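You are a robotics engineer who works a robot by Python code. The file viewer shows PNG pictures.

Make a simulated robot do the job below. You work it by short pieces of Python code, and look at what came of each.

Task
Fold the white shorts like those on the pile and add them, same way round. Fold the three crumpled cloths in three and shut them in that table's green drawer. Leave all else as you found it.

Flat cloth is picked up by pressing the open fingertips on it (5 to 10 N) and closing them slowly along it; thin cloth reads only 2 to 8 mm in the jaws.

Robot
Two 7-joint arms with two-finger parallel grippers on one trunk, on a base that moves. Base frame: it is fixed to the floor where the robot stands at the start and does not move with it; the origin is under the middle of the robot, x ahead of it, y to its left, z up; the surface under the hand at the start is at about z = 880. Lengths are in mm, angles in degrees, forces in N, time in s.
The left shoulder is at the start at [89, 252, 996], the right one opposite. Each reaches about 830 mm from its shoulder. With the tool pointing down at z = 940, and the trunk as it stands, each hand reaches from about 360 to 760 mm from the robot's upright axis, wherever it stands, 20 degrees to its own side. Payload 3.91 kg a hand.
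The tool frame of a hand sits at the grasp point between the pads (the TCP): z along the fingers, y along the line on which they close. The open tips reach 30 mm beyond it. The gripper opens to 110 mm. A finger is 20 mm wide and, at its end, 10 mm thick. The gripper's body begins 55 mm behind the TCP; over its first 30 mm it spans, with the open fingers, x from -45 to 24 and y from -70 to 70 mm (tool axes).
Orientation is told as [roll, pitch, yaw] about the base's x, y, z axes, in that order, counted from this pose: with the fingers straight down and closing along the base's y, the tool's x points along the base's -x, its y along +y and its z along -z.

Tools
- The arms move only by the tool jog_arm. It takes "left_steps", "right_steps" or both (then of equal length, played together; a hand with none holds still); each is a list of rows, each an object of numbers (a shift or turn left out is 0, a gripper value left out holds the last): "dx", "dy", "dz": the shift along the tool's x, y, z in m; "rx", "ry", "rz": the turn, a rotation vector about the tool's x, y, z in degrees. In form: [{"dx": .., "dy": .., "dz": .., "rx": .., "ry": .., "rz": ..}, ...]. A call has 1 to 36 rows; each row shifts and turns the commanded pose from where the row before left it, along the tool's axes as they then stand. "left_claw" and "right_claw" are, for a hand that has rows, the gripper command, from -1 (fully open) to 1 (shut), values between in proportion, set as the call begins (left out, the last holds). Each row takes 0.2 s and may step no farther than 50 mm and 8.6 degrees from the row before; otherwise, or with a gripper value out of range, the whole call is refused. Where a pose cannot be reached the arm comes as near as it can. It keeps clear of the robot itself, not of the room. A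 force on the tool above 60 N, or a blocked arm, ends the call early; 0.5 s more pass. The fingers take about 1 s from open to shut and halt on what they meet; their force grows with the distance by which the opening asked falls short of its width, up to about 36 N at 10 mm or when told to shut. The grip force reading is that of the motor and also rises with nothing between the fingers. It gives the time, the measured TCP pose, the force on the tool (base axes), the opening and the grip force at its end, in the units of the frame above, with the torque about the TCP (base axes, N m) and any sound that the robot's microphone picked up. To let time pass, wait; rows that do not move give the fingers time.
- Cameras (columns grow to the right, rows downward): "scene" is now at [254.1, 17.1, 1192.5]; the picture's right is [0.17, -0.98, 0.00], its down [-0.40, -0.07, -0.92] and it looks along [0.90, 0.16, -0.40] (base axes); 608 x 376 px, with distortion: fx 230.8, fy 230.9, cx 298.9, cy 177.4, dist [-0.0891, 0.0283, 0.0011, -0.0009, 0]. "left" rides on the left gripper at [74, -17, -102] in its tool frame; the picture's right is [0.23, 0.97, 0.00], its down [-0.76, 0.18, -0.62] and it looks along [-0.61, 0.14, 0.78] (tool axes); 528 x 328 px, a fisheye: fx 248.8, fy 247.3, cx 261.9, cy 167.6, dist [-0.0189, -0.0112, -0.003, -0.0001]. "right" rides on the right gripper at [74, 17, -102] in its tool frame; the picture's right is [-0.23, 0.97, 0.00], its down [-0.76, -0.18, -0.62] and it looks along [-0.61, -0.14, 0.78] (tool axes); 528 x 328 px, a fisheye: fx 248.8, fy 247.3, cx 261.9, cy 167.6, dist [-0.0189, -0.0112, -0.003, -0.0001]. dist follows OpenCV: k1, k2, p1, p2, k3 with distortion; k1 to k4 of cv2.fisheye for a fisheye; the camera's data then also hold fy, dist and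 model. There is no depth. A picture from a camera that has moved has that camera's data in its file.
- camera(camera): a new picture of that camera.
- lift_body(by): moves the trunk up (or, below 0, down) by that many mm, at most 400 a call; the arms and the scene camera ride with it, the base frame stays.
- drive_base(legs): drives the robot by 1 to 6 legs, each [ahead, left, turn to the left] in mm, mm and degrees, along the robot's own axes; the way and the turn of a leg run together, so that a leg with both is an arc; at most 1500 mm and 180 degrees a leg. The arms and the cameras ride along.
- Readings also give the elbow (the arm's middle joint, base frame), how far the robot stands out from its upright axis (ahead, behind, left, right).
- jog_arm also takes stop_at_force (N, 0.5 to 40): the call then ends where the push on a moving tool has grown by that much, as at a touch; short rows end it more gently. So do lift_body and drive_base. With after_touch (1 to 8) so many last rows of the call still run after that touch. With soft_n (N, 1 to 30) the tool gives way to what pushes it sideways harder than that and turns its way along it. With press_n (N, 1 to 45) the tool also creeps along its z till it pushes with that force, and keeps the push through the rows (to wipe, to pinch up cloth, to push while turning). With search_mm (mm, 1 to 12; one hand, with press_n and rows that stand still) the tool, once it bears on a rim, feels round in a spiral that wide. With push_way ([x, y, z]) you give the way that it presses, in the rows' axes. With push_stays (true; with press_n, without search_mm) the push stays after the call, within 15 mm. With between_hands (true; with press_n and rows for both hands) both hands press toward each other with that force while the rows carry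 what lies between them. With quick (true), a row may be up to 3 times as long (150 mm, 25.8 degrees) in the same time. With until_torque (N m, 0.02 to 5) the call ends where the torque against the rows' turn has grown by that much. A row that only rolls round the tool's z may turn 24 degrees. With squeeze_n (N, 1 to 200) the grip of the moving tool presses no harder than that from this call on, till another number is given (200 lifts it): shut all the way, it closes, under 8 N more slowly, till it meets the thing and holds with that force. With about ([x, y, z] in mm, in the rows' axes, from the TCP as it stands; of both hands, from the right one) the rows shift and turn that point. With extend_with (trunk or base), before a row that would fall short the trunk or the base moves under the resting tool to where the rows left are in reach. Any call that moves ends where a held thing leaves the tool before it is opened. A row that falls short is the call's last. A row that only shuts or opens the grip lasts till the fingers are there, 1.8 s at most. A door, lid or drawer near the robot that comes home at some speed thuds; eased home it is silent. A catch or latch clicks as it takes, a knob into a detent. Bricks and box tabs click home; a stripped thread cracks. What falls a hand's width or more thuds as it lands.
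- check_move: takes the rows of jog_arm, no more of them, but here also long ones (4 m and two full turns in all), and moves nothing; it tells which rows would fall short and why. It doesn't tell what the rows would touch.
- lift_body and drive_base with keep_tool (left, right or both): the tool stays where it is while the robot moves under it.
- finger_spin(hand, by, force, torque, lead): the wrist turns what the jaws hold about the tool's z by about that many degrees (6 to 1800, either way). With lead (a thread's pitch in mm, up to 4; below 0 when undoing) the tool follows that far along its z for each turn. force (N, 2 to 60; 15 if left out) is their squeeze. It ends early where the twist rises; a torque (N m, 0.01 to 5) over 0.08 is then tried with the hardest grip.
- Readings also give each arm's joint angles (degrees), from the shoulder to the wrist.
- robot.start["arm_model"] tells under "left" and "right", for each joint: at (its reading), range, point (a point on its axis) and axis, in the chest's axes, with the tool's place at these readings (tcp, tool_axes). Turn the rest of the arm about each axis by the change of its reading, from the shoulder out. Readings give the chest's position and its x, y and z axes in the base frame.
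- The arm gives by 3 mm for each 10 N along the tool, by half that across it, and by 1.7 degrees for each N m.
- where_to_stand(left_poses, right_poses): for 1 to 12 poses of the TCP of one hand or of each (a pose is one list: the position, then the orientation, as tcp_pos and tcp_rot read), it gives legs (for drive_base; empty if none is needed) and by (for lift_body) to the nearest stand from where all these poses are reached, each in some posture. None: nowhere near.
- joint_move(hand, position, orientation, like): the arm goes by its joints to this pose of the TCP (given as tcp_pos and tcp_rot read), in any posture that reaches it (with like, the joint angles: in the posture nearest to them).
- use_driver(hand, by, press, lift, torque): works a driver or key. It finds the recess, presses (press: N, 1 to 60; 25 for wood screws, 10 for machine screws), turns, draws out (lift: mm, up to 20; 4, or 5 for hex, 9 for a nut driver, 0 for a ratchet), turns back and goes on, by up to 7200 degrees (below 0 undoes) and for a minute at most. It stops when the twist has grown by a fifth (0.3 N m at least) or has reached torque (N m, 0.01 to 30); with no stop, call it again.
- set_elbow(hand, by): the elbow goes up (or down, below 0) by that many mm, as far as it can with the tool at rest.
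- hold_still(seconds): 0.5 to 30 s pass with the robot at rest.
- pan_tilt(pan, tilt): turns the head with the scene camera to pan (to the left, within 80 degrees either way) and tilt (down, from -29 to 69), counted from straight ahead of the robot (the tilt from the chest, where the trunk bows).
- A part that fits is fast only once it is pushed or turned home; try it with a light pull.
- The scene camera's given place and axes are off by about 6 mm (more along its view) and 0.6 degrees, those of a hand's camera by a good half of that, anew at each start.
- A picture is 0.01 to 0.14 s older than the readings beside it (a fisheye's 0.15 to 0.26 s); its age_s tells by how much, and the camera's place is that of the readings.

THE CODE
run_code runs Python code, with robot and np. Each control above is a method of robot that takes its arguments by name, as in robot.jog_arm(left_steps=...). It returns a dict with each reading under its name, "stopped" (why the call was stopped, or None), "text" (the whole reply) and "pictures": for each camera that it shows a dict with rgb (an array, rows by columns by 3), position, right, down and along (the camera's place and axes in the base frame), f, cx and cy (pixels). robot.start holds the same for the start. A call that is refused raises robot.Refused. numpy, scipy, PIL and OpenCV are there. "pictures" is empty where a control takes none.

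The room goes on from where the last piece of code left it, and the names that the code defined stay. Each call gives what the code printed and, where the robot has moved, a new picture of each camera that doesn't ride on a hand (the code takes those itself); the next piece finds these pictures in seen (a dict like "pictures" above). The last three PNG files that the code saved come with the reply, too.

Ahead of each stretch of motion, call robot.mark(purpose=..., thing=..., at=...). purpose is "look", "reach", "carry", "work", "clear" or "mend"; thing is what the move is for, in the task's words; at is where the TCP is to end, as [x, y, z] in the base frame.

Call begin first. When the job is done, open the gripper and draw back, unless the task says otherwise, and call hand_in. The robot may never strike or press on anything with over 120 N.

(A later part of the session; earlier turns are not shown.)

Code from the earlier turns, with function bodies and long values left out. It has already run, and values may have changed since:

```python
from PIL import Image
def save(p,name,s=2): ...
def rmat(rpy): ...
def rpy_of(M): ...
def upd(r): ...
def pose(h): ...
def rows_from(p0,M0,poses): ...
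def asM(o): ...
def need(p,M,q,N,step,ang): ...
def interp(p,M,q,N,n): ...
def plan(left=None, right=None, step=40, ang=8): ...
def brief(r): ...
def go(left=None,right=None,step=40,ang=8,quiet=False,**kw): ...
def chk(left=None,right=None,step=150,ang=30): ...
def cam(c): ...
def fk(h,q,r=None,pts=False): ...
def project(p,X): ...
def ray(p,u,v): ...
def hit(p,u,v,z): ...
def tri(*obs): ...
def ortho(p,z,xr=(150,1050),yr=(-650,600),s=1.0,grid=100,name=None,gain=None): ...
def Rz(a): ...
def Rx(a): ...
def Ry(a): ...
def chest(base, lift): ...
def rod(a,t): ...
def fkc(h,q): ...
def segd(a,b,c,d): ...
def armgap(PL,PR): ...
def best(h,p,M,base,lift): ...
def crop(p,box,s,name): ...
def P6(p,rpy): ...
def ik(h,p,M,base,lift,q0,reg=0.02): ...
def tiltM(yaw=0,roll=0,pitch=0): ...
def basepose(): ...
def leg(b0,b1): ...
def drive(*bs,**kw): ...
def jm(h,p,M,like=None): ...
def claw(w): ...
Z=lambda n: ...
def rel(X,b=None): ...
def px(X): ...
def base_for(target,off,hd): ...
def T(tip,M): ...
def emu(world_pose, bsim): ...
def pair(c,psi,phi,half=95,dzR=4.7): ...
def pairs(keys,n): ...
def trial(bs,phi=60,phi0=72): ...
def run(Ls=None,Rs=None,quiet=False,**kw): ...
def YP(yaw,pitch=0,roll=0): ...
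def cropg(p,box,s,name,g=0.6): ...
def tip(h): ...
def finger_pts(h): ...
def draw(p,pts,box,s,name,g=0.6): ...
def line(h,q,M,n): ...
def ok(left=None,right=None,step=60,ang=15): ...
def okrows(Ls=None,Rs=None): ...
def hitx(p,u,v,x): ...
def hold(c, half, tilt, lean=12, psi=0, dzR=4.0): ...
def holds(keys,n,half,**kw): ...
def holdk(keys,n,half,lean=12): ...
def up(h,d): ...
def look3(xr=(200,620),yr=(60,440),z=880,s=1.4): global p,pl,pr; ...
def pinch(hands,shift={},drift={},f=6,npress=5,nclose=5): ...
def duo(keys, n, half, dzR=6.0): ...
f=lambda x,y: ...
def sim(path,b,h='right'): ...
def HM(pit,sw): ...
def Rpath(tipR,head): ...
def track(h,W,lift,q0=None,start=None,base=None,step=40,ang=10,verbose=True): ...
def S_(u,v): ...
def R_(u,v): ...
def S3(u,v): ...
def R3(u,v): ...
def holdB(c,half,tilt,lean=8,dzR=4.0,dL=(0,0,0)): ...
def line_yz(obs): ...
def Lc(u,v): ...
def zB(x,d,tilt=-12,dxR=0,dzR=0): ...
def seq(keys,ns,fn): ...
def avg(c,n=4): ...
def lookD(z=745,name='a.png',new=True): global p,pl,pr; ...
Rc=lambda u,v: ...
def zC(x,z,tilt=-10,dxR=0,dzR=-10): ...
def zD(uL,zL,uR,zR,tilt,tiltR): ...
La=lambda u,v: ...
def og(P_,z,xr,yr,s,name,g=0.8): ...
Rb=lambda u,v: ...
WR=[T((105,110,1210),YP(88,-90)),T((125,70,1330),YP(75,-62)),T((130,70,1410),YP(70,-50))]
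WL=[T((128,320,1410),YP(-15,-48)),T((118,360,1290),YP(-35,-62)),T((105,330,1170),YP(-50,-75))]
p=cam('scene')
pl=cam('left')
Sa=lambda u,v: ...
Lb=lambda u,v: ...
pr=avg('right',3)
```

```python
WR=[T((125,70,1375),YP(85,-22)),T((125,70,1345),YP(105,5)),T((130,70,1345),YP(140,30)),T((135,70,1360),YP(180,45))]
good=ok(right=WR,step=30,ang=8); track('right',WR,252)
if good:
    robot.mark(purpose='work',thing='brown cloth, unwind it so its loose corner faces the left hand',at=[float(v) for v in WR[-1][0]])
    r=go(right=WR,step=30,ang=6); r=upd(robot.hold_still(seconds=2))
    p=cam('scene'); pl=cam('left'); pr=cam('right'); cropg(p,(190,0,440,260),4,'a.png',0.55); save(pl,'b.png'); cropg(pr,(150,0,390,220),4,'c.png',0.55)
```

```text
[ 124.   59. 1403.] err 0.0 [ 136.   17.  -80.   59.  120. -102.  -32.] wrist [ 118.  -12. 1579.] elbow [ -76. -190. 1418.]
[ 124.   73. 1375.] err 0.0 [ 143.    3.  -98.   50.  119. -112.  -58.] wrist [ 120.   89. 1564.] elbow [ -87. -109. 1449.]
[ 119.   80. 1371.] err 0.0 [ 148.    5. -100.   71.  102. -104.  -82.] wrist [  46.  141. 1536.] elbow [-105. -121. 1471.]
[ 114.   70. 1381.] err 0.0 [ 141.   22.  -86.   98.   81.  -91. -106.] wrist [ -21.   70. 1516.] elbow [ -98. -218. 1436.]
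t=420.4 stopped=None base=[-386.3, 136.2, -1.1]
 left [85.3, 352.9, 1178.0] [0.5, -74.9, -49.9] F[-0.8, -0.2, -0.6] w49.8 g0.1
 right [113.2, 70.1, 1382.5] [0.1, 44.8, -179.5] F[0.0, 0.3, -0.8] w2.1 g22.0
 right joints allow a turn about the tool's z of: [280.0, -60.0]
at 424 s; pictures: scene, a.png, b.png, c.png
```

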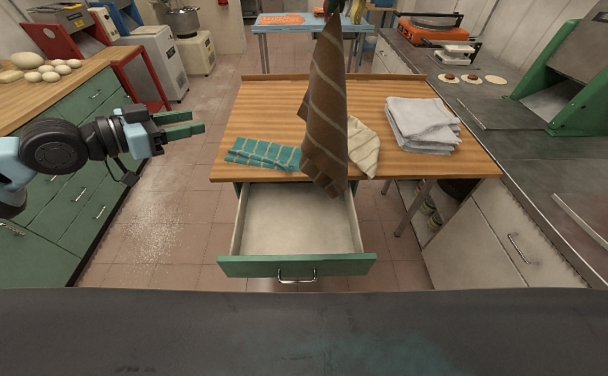

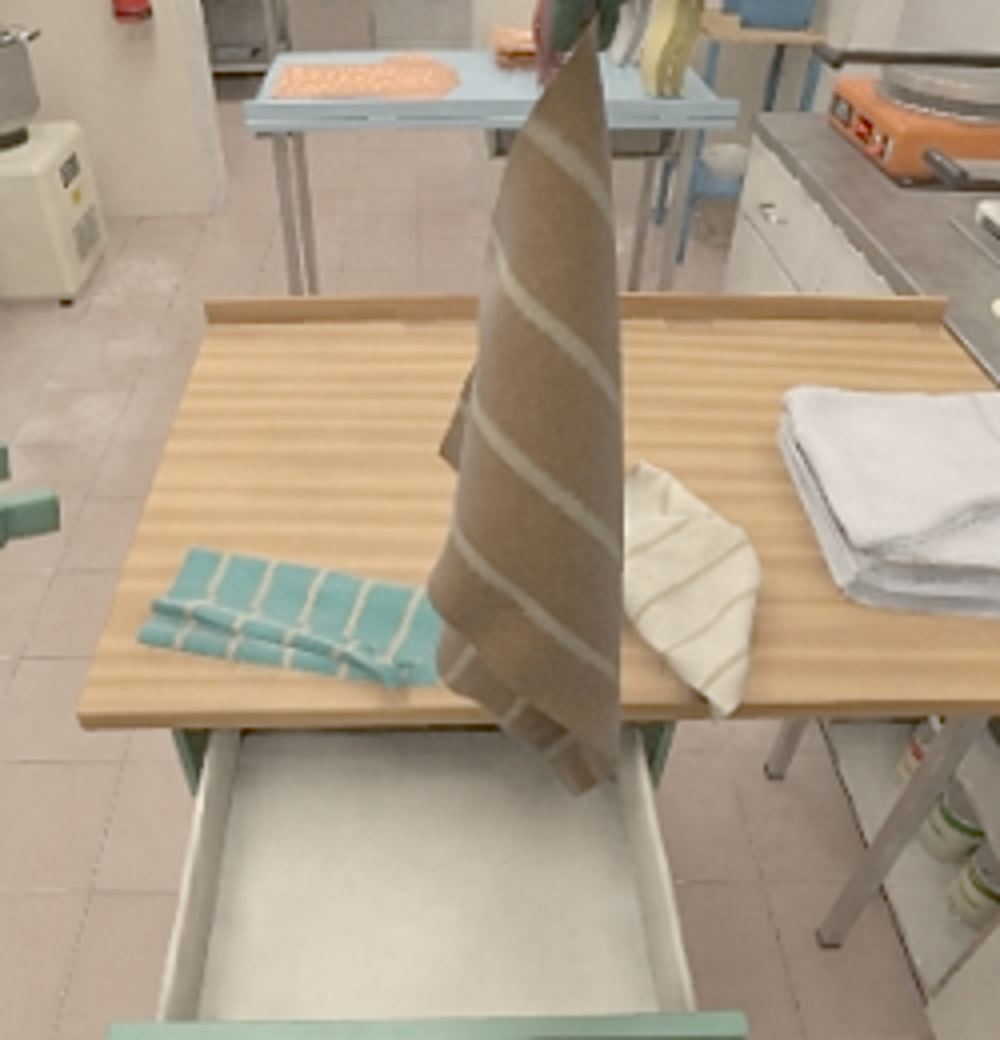

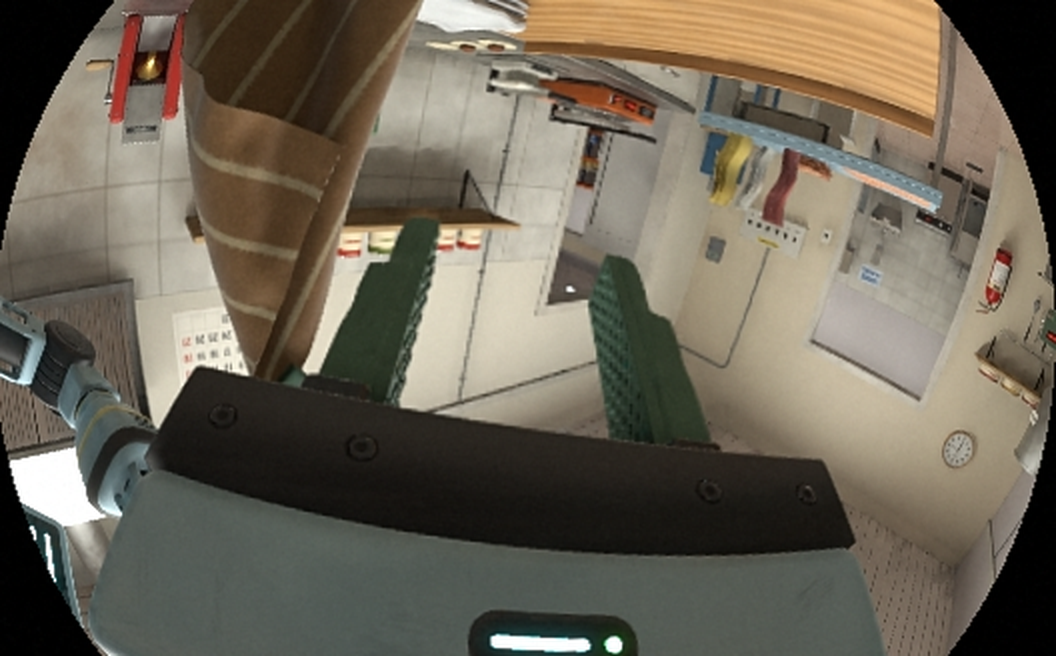

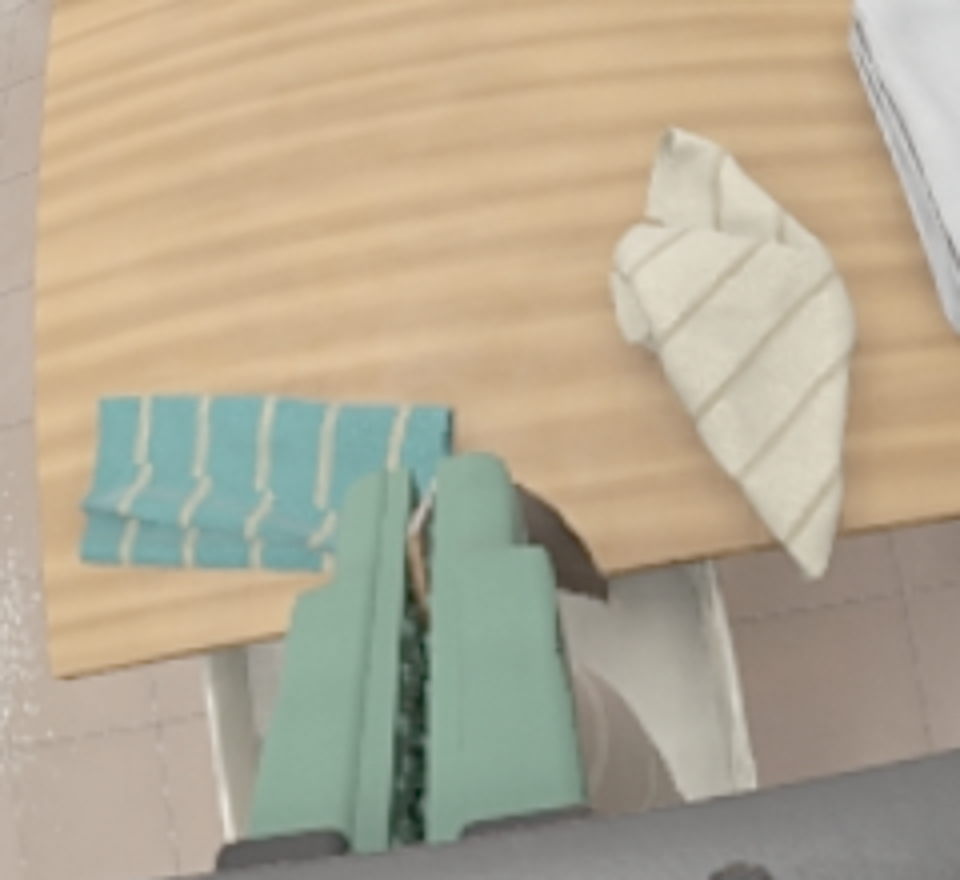

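```python
p=cam('scene'); pl=cam('left')
Image.fromarray(np.hstack([draw(p,[],(280,60,360,190),7,None,0.55),draw(pl,[],(85,10,215,192),5,None,0.55)])).save('a.png')
Sa=lambda u,v:(p,190+u/4-.5,v/4-.5); Lb=lambda u,v:(pl,u/2-.5,v/2-.5)
print('corner',tri(Sa(440,452),Lb(340,145)))
print('S1 at edge',tri(Sa(462,390),Lb(321,195)))
print('kink',tri(Sa(428,590),Lb(185,65)))
print(tip('right'))
for yw,pt in ((215,45),(235,45),(250,45),(235,30)):
    print(yw,pt,ok(right=[T((125,80,1360),YP((180+yw)/2,pt)),T((110,90,1360),YP(yw,pt))]))
for hdg in (-110,-125,-140):
    Mg=YP(hdg,-90); print(hdg,ok(left=[T((140,230,1170),YP(-85,-85)),T((150,130,1170),Mg)]))
```

```text
corner (array([ 133.20055622,  123.59534151, 1161.61094725]), [np.float64(4.4), np.float64(4.4)])
S1 at edge (array([ 129.29103935,  112.48986717, 1198.65760622]), [np.float64(5.0), np.float64(5.0)])
kink (array([  32.37878791,  132.38583281, 1129.63431598]), [np.float64(22.3), np.float64(22.3)])
[ 134.63897849   70.15832388 1361.01291033]
215 45 True
235 45 True
CHECK: right hand would fall short: row 6 (row 6: joint 7 at its end (1 is at the shoulder); short by 2.0 mm and 13.0 degrees; another posture of the arm reaches the last pose; with extend_with the robot looks for a place from which the rows are in reach)
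250 45 False
235 30 True
-110 True
CHECK: left hand would fall short: row 6 (row 6: the arm is stretched; short by 13.0 mm and 5.0 degrees; the last pose is in reach with the trunk moved by -50.0 mm; with extend_with the robot looks for a place from which the rows are in reach)
-125 False
CHECK: left hand would fall short: row 6, 7 (row 6: the arm is stretched; short by 9.0 mm and 4.0 degrees; no clear posture reaches the last pose from here; it does with the base 100.0 mm ahead and 0.0 to the left and the trunk moved by -150.0; with extend_with the robot looks for a place from which the rows are in reach)
-140 False
at 427 s; pictures: scene, a.png
```

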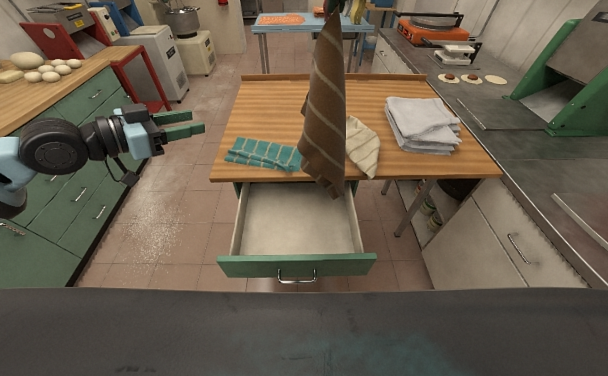

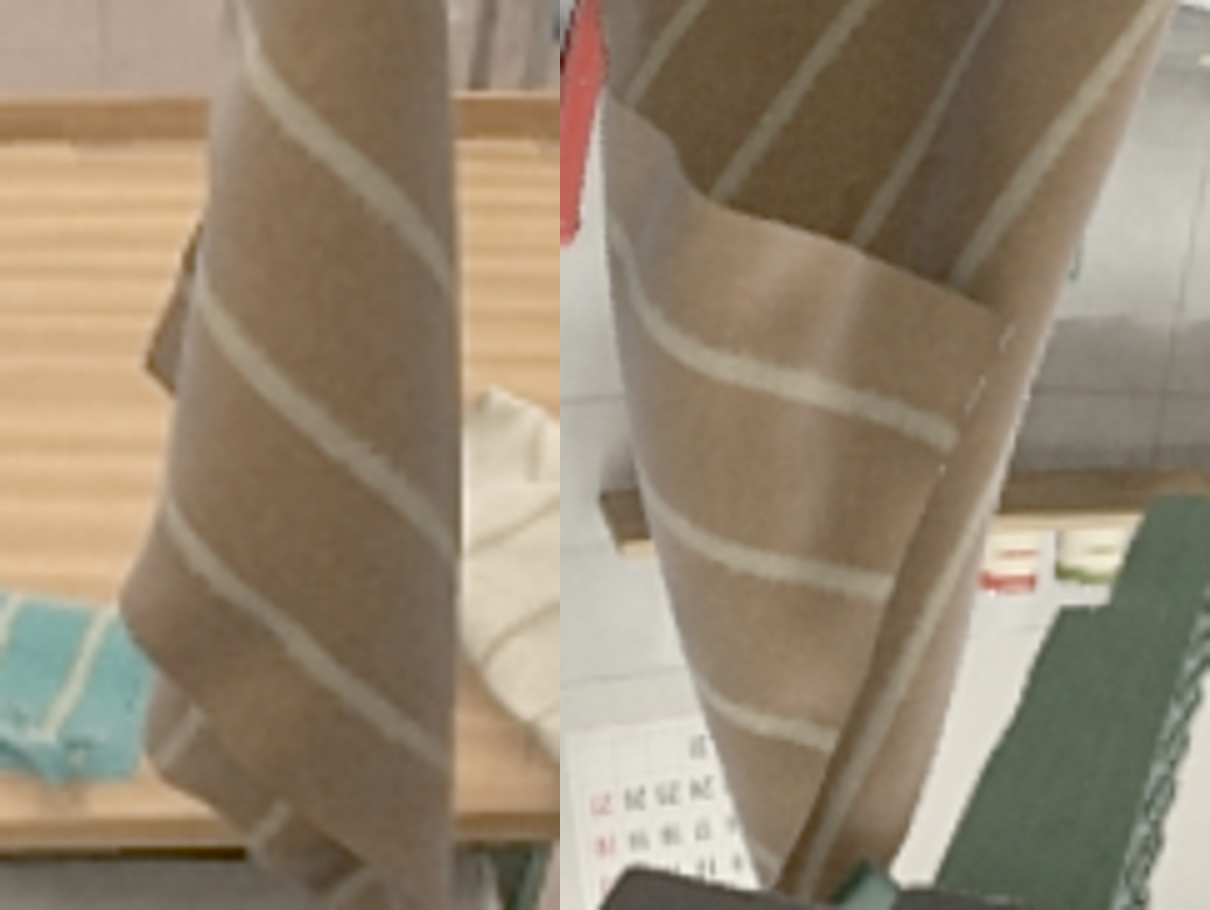

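```python
WR=[T((105,100,1365),YP(207,42)),T((80,125,1370),YP(235,38))]
WL=[T((105,320,1172),YP(-80,-82)),T((85,290,1175),YP(-110,-88))]
good=ok(left=WL,right=WR,step=30,ang=8); print(good)
if good:
    robot.mark(purpose='reach',thing='brown cloth, second corner',at=[float(v) for v in WL[-1][0]])
    r=go(left=WL,right=WR,step=20,ang=5); r=upd(robot.hold_still(seconds=2))
    p=cam('scene'); pl=cam('left'); cropg(p,(170,0,370,220),4,'a.png',0.55); save(pl,'b.png')
```

```text
True
t=429.9 stopped=None base=[-386.3, 136.3, -1.1]
 left [94.9, 318.4, 1177.0] [-0.4, -88.1, -110.0] F[-0.9, 0.9, 0.4] w49.8 g0.0
 right [69.9, 110.3, 1393.2] [0.2, 38.2, -124.8] F[-0.2, 0.1, -0.5] w2.1 g21.9
 left joints allow a turn about the tool's z of: [110.0, -260.0] | right joints allow a turn about the tool's z of: [360.0, -10.0]
at 433 s; pictures: scene, a.png, b.png
```

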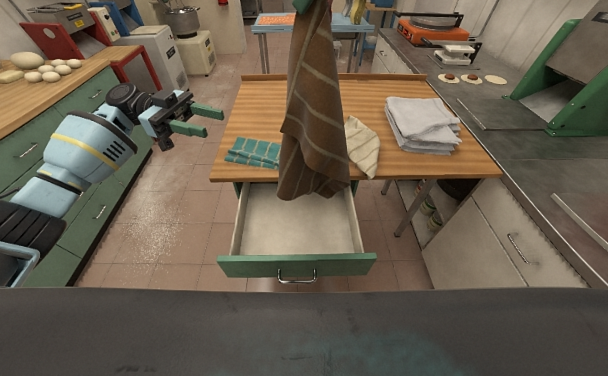

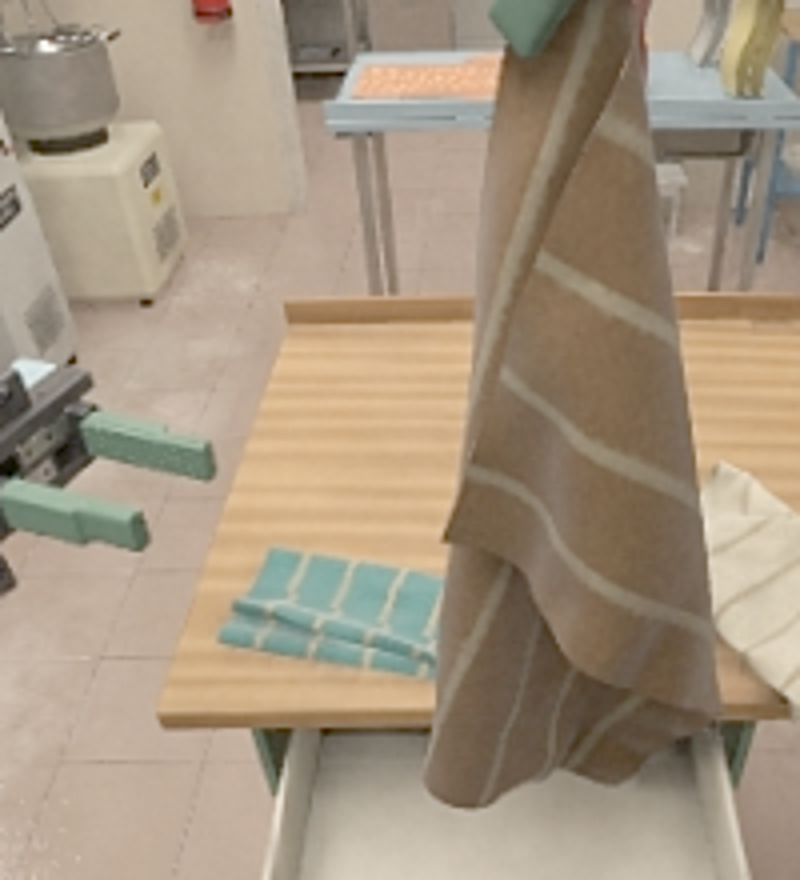

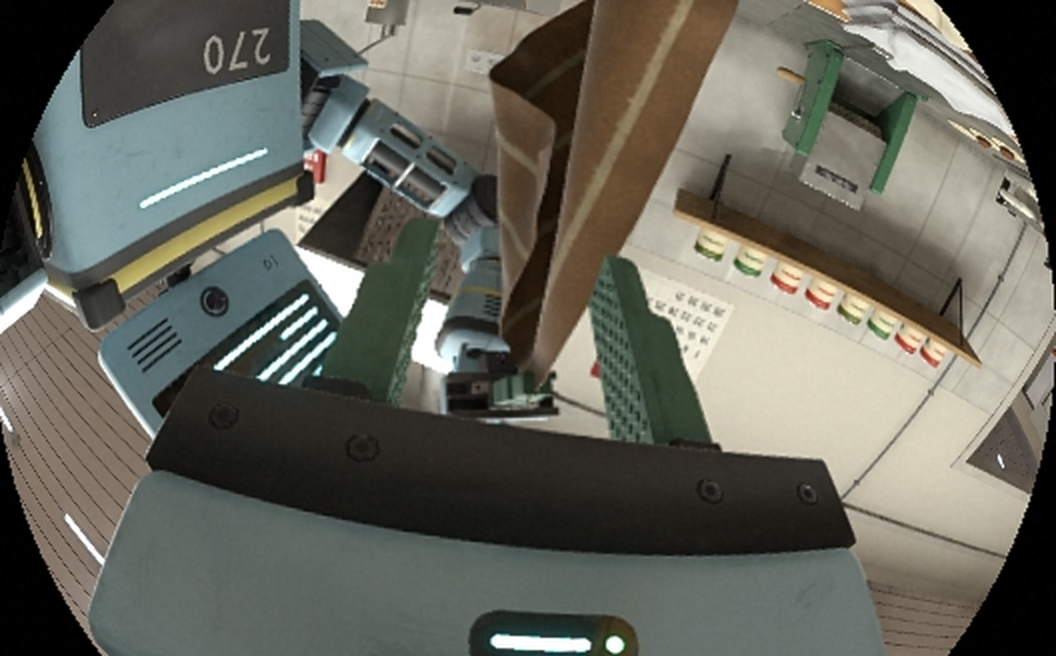

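```python
p=cam('scene'); pl=cam('left')
Image.fromarray(np.hstack([draw(p,[],(260,60,340,190),7,None,0.55),draw(pl,[],(225,0,355,182),5,None,0.55)])).save('a.png')
Sa=lambda u,v:(p,170+u/4-.5,v/4-.5); Lb=lambda u,v:(pl,u/2-.5,v/2-.5)
print('corner',tri(Sa(445,540),Lb(554,123)))
print('S1 at edge',tri(Sa(468,468),Lb(541,195)))
print('S2 at edge',tri(Sa(502,372),Lb(522,268)))
print(tip('right'),tip('left'),pl['position'])
```

```text
corner (array([  54.50158608,  161.08259364, 1162.01263896]), [np.float64(6.6), np.float64(6.6)])
S1 at edge (array([  52.39307221,  148.26684623, 1206.52618904]), [np.float64(2.9), np.float64(2.9)])
S2 at edge (array([  47.07297195,  134.69433871, 1259.64359017]), [np.float64(2.8), np.float64(2.8)])
[  80.63100097  125.00426126 1369.82432911] [  84.84675853  290.06255966 1175.55365289] [ 115.4  422.  1106.4]
at 436 s; pictures: a.png
```

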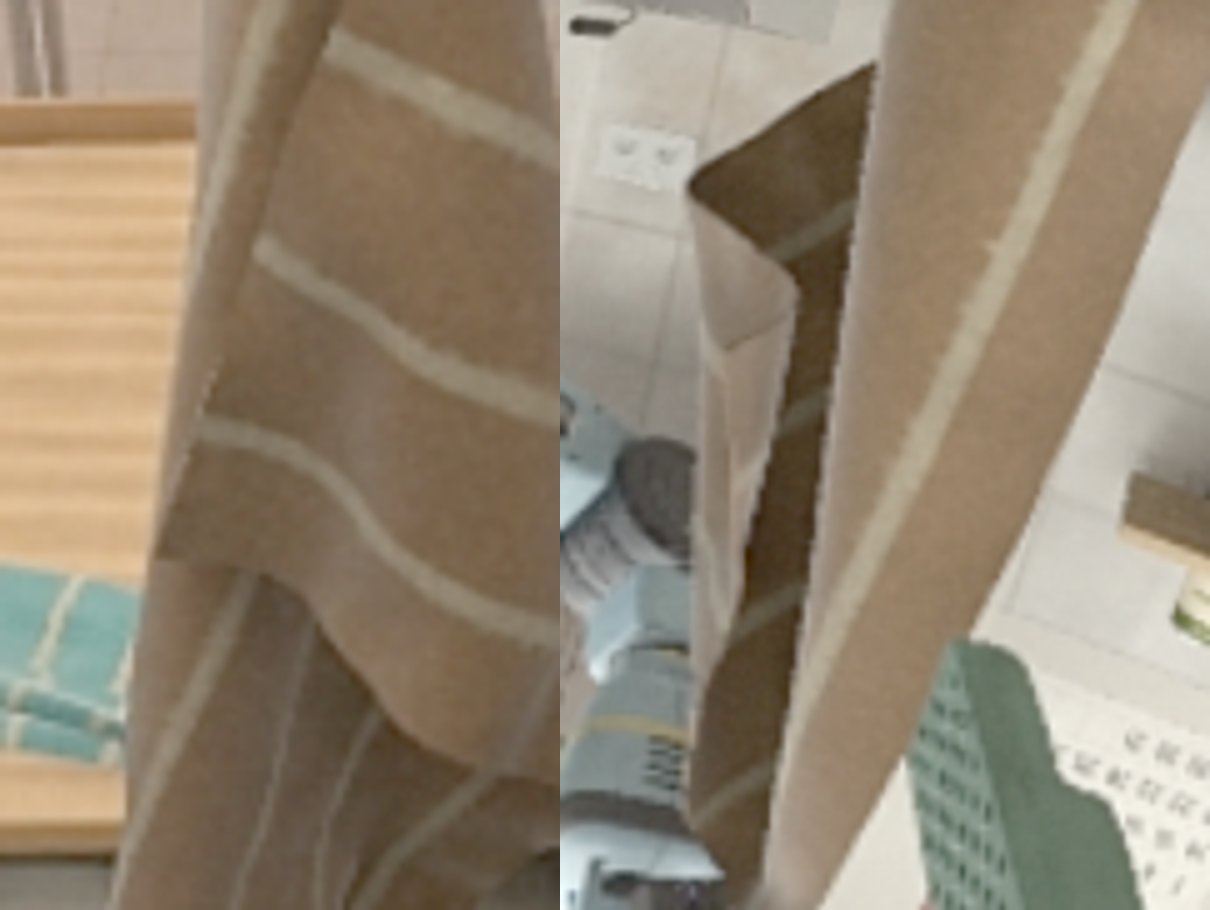

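```python
Sa=lambda u,v:(p,260+u/7-.5,60+v/7-.5); Lb=lambda u,v:(pl,225+(u-560)/5-.5,v/5-.5)
c0=tri(Sa(155,557),Lb(728,350)); print('corner',c0)
print('S1',tri(Sa(200,430),Lb(735,500)))
print('bend',tri(Sa(290,585),Lb(797,300)))
print('far bend',tri(Sa(440,750),Lb(690,185)))
# wing edge: ray from left camera at the corner's height, for several y
for y in (175,160,145):
    d=ray(*Lb(836,350)); print(y,(pl['position']+d*(y-pl['position'][1])/d[1]).round())
print('wing silhouette in scene',hitx(*Sa(150,557),85),hitx(*Sa(150,557),110))
```

```text
corner (array([  32.94098736,  158.15445219, 1174.5304807 ]), [np.float64(1.9), np.float64(1.9)])
S1 (array([  38.13827802,  145.90234631, 1211.61830781]), [np.float64(0.8), np.float64(0.8)])
bend (array([  35.66834828,  124.30362089, 1164.23227936]), [np.float64(0.7), np.float64(0.7)])
far bend (array([ -10.58949683,   89.05491902, 1147.77735318]), [np.float64(2.6), np.float64(2.6)])
175 [  59.  175. 1162.]
160 [  56.  160. 1165.]
145 [  53.  145. 1169.]
wing silhouette in scene [  85.          163.49796468 1135.46812595] [ 110.          165.50916639 1115.5550675 ]
at 436 s; pictures: none, as the robot has not moved
```

```python
Mg=YP(-90,-80); cg=np.array([33,158,1174.5]); e=cg+21*Mg[:,2]-9*Mg[:,0]+[-2,0,0]
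W=[T(e-50*Mg[:,2],Mg)]
if ok(left=W+[T(e,Mg)]):
    r=go(left=W,step=22,ang=6,left_claw=claw(32))
    p=cam('scene'); pl=cam('left')
    Image.fromarray(np.hstack([draw(p,[cg],(230,80,330,180),8,None,0.55),draw(pl,[cg],(190,20,350,180),5,None,0.55)])).save('a.png')
```

```text
t=437.9 stopped=None base=[-386.3, 136.2, -1.1]
 left [31.4, 213.7, 1193.4] [-0.2, -79.9, -89.8] F[-0.8, 0.5, 0.1] w31.7 g0.1
 right [69.6, 109.7, 1393.6] [0.1, 38.2, -124.8] F[-0.4, 0.3, -0.9] w2.1 g21.7
 left joints allow a turn about the tool's z of: [130.0, -250.0]
at 438 s; pictures: scene, a.png
```

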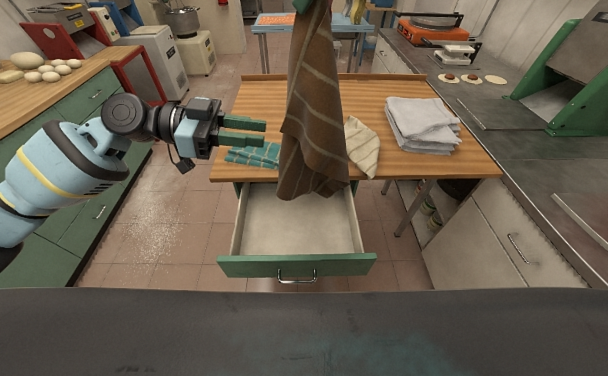

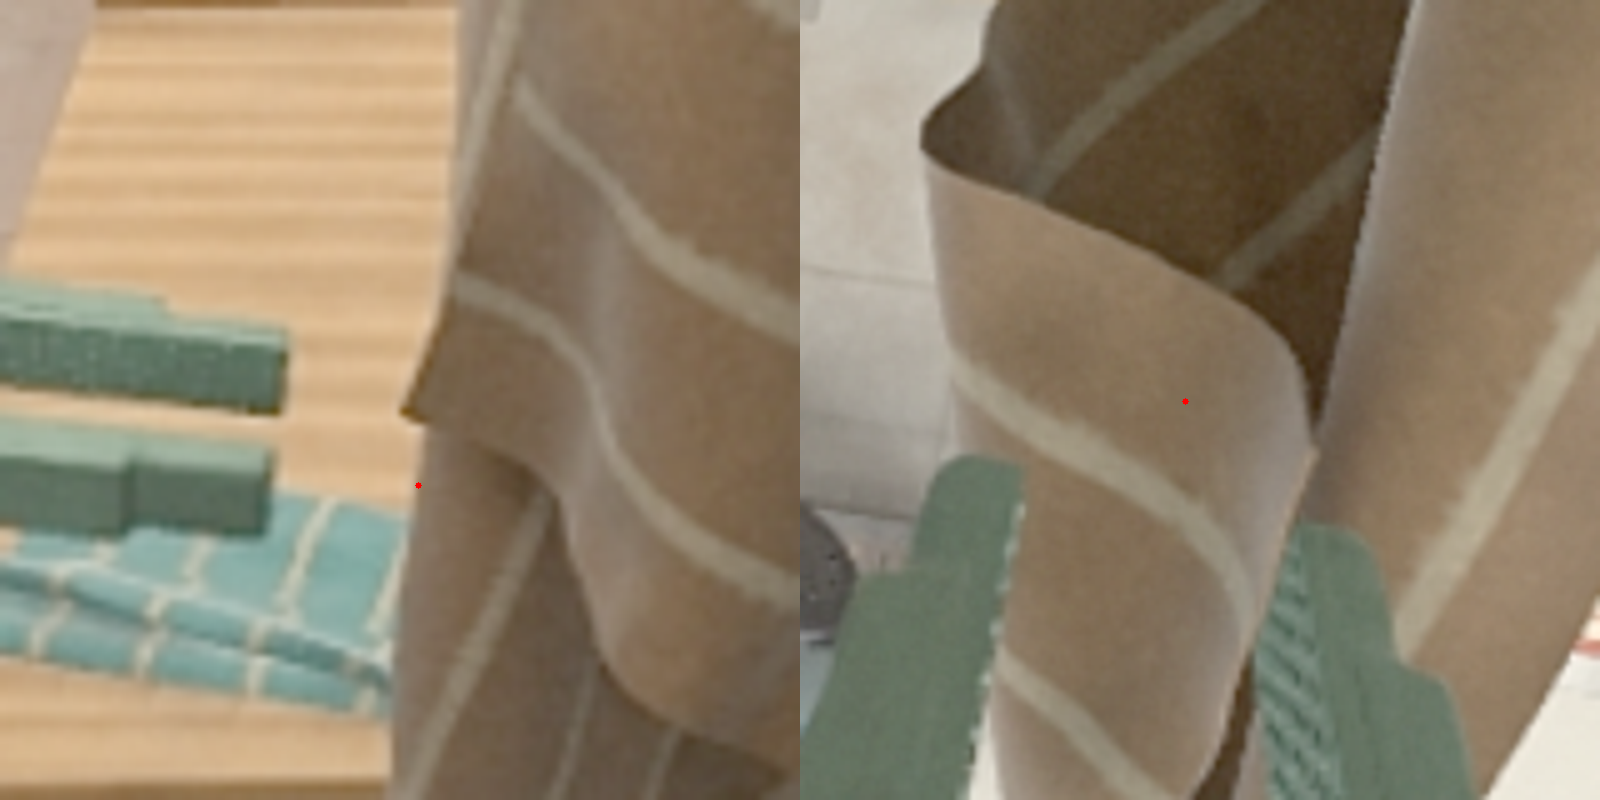

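```python
ims=[]
for i in range(8):
    r=upd(robot.hold_still(seconds=0.7)); p=cam('scene'); pl=cam('left')
    ims.append(np.vstack([draw(p,[cg],(255,105,315,155),6,None,0.55),draw(pl,[cg],(220,50,340,150),3,None,0.55)]))
Image.fromarray(np.vstack([np.hstack(ims[:4]),np.hstack(ims[4:])])).save('a.png')
```

```text
at 448 s; pictures: scene, a.png
```

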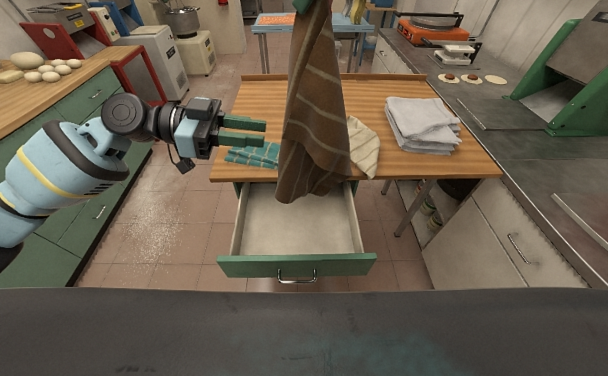

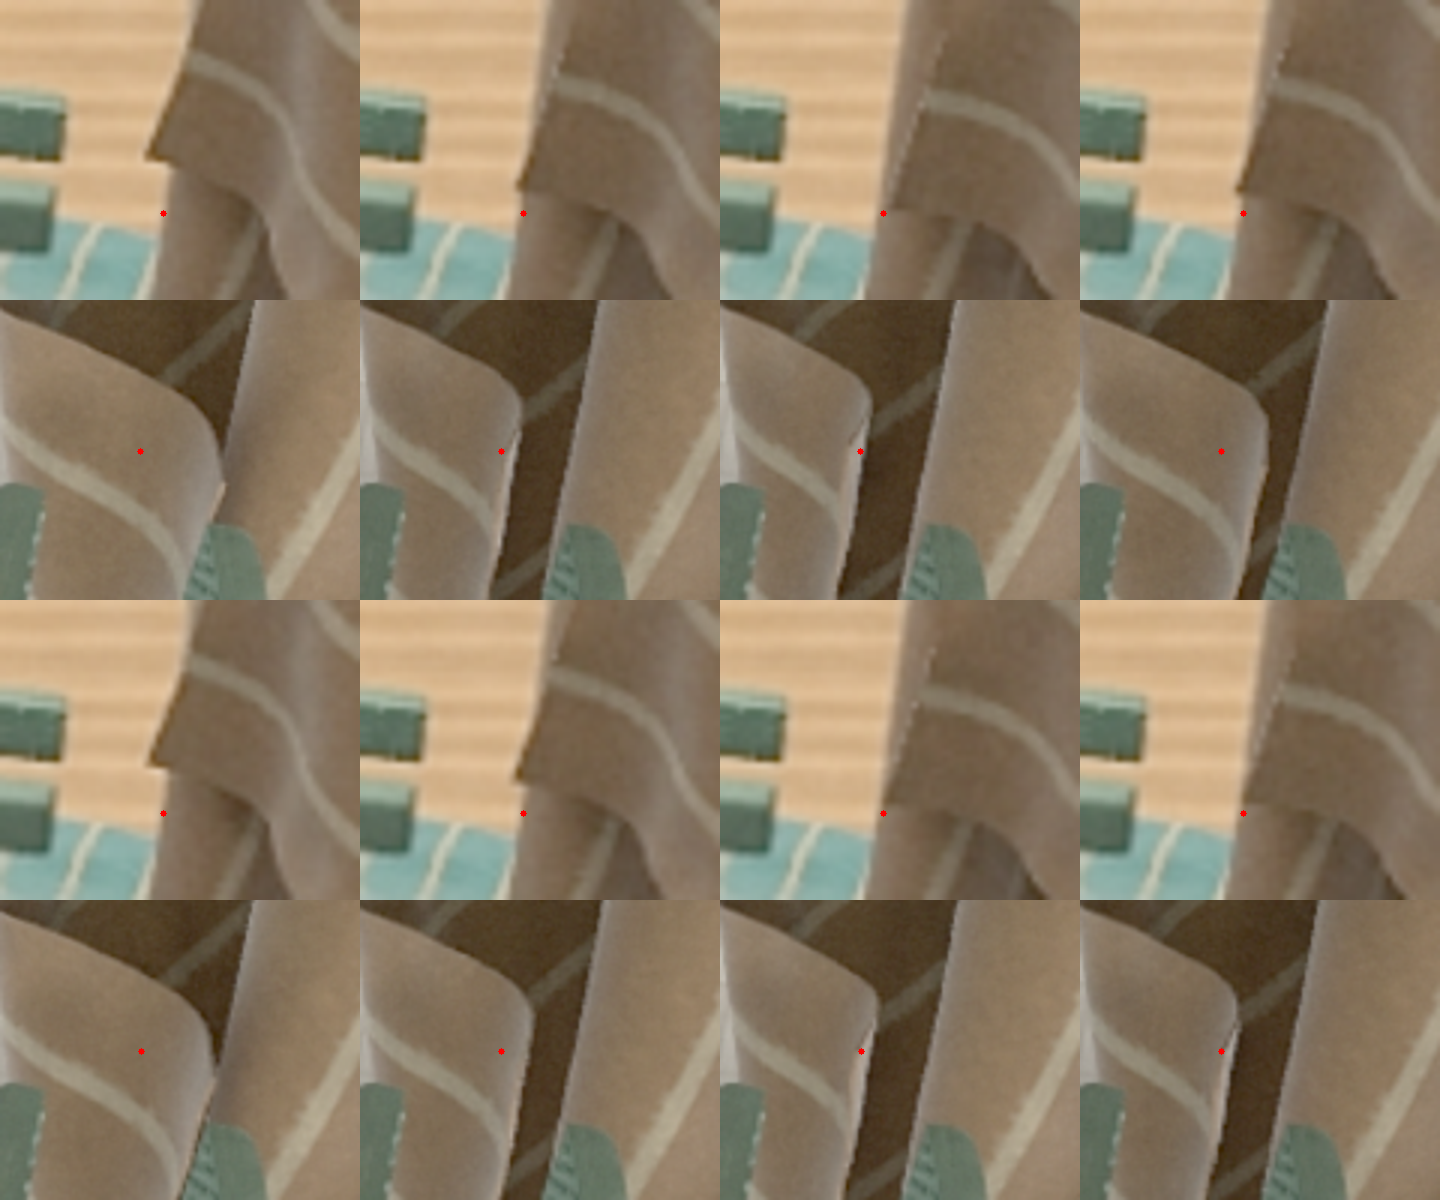

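```python
r=upd(robot.hold_still(seconds=15))
ims=[]; obs=[]
for i in range(4):
    r=upd(robot.hold_still(seconds=0.6)); p=cam('scene'); pl=cam('left'); obs.append((p,pl))
    ims.append(np.vstack([draw(p,[cg],(255,105,315,155),6,None,0.55),draw(pl,[cg],(240,70,300,130),6,None,0.55)]))
Image.fromarray(np.hstack(ims)).save('a.png')
```

```text
at 465 s; pictures: scene, a.png
```

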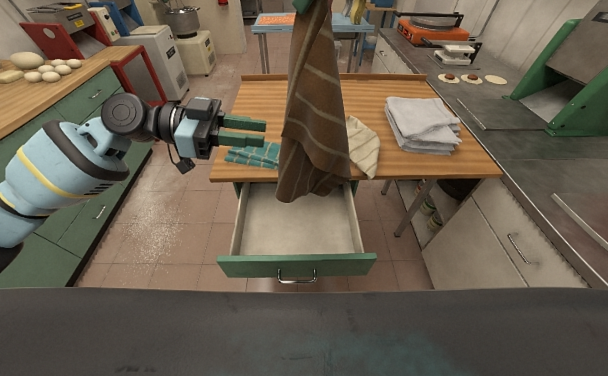

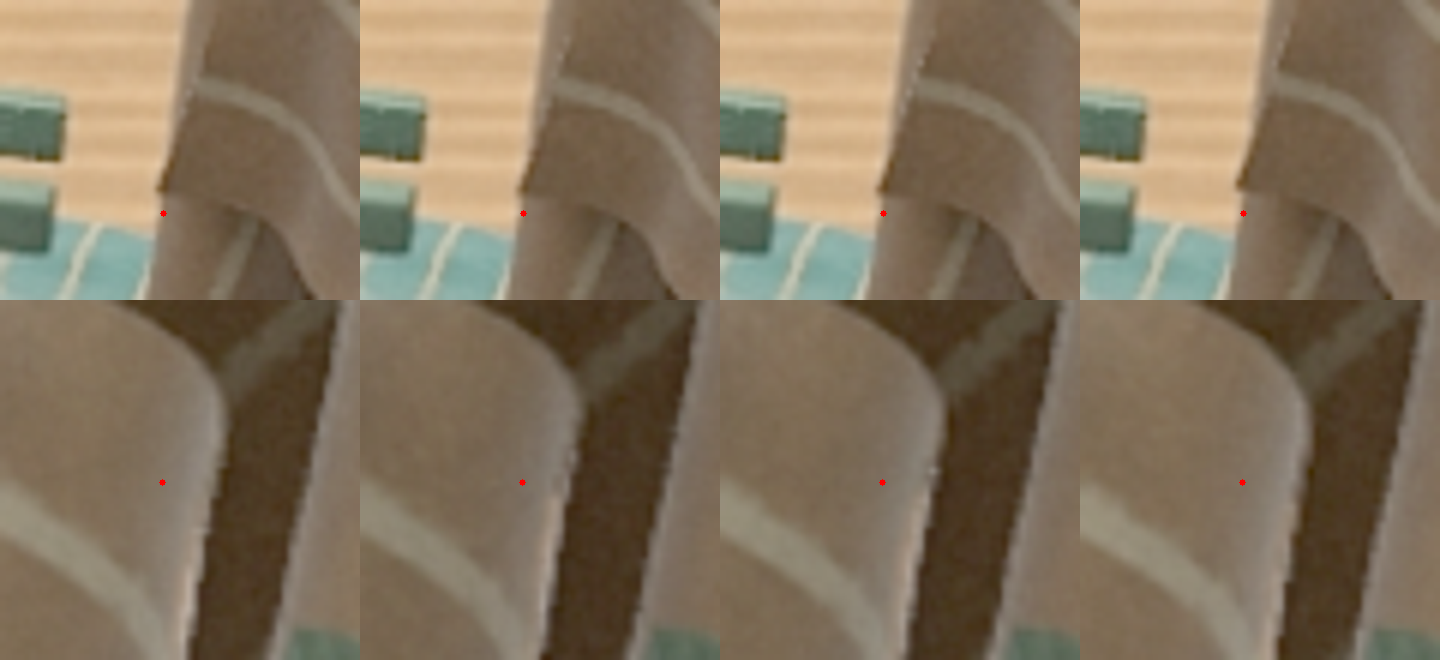

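```python
print(tri((p,255+158/6-.5,105+188/6-.5),(pl,240+212/6-.5,70+195/6-.5)), tip('left'))
r=go(left=[T((33.5,135,1182.5),Mg)],step=17,quiet=True)
p=cam('scene'); pl=cam('left'); A=np.hstack([draw(p,[],(250,100,330,170),7,None,0.55),draw(pl,[],(210,60,320,158),5,None,0.55)])
r=upd(robot.jog_arm(left_steps=Z(1),left_claw=1,squeeze_n=20)); brief(r)
p=cam('scene'); pl=cam('left'); B=np.hstack([draw(p,[],(250,100,330,170),7,None,0.55),draw(pl,[],(210,60,320,158),5,None,0.55)])
Image.fromarray(np.vstack([A,B])).save('a.png'); print(np.linalg.norm(tip('left')-tip('right')))
```

```text
(array([  40.05165542,  159.22101478, 1176.10099416]), [np.float64(2.0), np.float64(2.0)]) [  31.54682874  184.56494675 1188.03903027]
t=468.8 stopped=None base=[-386.3, 136.2, -1.1]
 left [33.0, 164.9, 1188.2] [0.0, -80.3, -90.1] F[-0.7, 0.6, -0.1] w2.1 g22.2
 right [69.7, 109.8, 1393.6] [0.1, 38.2, -124.8] F[0.2, 0.6, -0.6] w2.1 g21.8
 left joints allow a turn about the tool's z of: [130.0, -250.0]
193.0685772483796
at 469 s; pictures: scene, a.png
```

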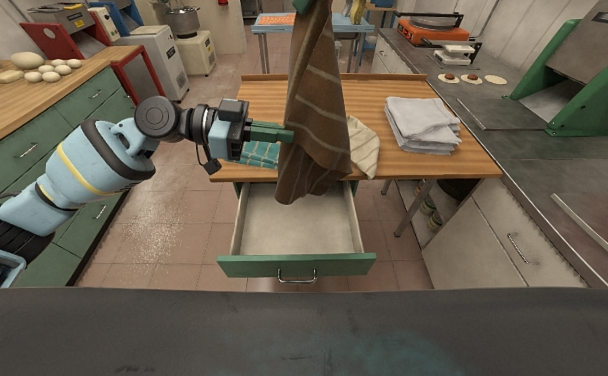

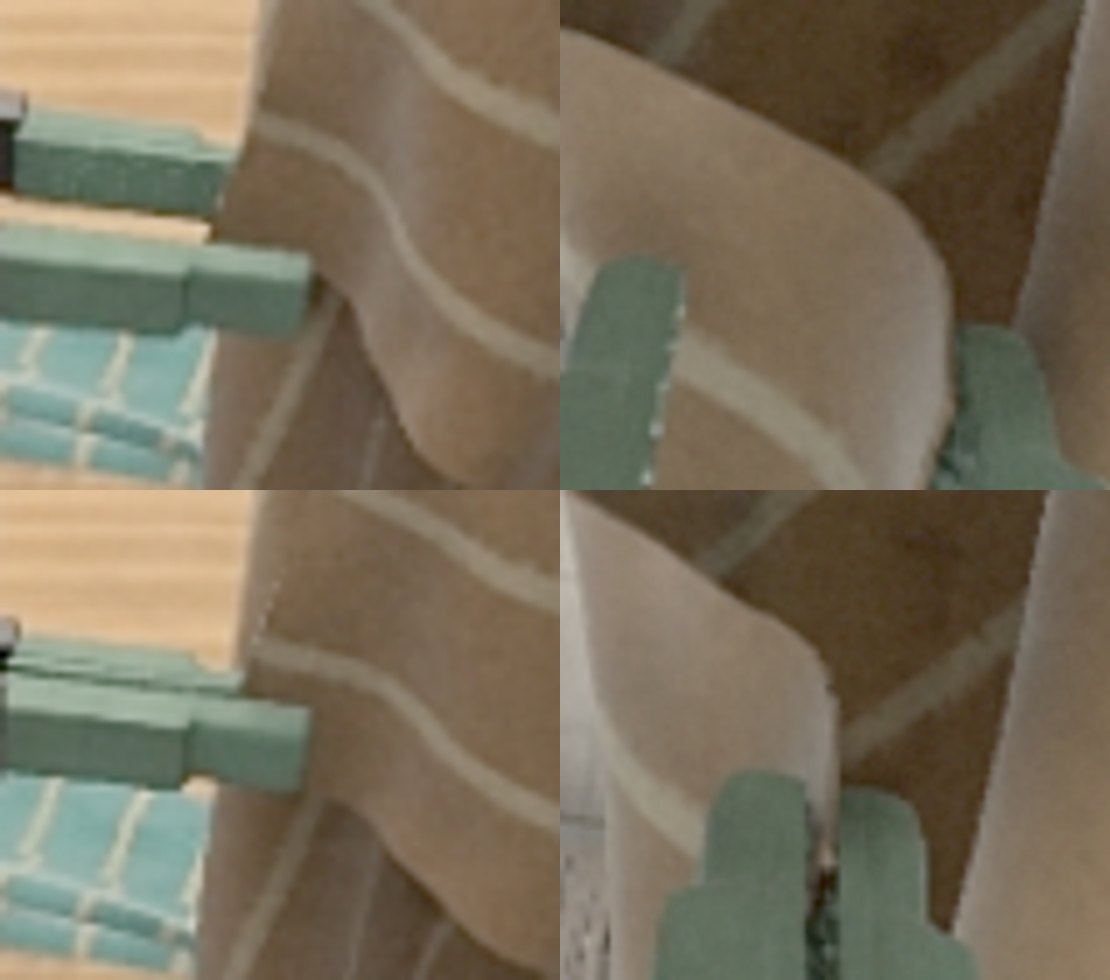

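```python
Lh,Rh=hold((120,137,1215),108,-12,8)
WL=[T((60,175,1200),YP(-90,-58)),T((95,215,1212),Ry(-6)@YP(-90,-32)),Lh]
WR=[T((90,95,1335),YP(190,28)),T((108,60,1280),YP(138,12)),Rh]
if ok(left=WL,right=WR,step=25,ang=8):
    robot.mark(purpose='work',thing='brown cloth, spread between both hands',at=[float(v) for v in Rh[0]])
    r=go(left=WL,right=WR,step=25,ang=8)
    r=go(left=[up('left',[0,18,0])],right=[up('right',[0,-18,0])],step=3,stop_at_force=1.5)
    print(np.linalg.norm(tip('left')-tip('right')))
p=cam('scene'); pl=cam('left'); pr=cam('right'); cropg(p,(190,20,400,260),4,'a.png',0.55); save(pl,'b.png'); save(pr,'c.png')
```

```text
t=473.4 stopped=None base=[-386.3, 136.2, -1.1]
 left [113.5, 249.5, 1244.2] [12.2, -7.4, -91.3] F[-0.2, 0.1, -0.4] w2.1 g21.7
 right [113.2, 25.2, 1247.5] [-11.8, -8.0, 91.4] F[-0.2, 0.7, -0.5] w2.1 g21.3
 left joints allow a turn about the tool's z of: [140.0, -200.0] | right joints allow a turn about the tool's z of: [230.0, -140.0]
t=475.1 stopped=stopped in row 4 (right hand): the force on the tool changed by as much as was asked; the commanded pose now lies on the row's line, as far along as the tool got base=[-386.3, 136.2, -1.1]
 left [113.6, 256.5, 1243.9] [12.1, -7.5, -91.3] F[-0.3, -0.8, -0.2] w2.1 g22.1
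 right [113.4, 17.8, 1247.3] [-11.8, -7.9, 91.5] F[-0.3, 1.5, -0.5] w2.1 g22.4
 left joints allow a turn about the tool's z of: [140.0, -200.0] | right joints allow a turn about the tool's z of: [230.0, -140.0] | stopped in row 4 (right hand): the force on the tool changed by as much as was asked; the commanded pose now lies on the row's line, as far along as the tool got
230.55941842171703
at 477 s; pictures: scene, a.png, b.png, c.png
```

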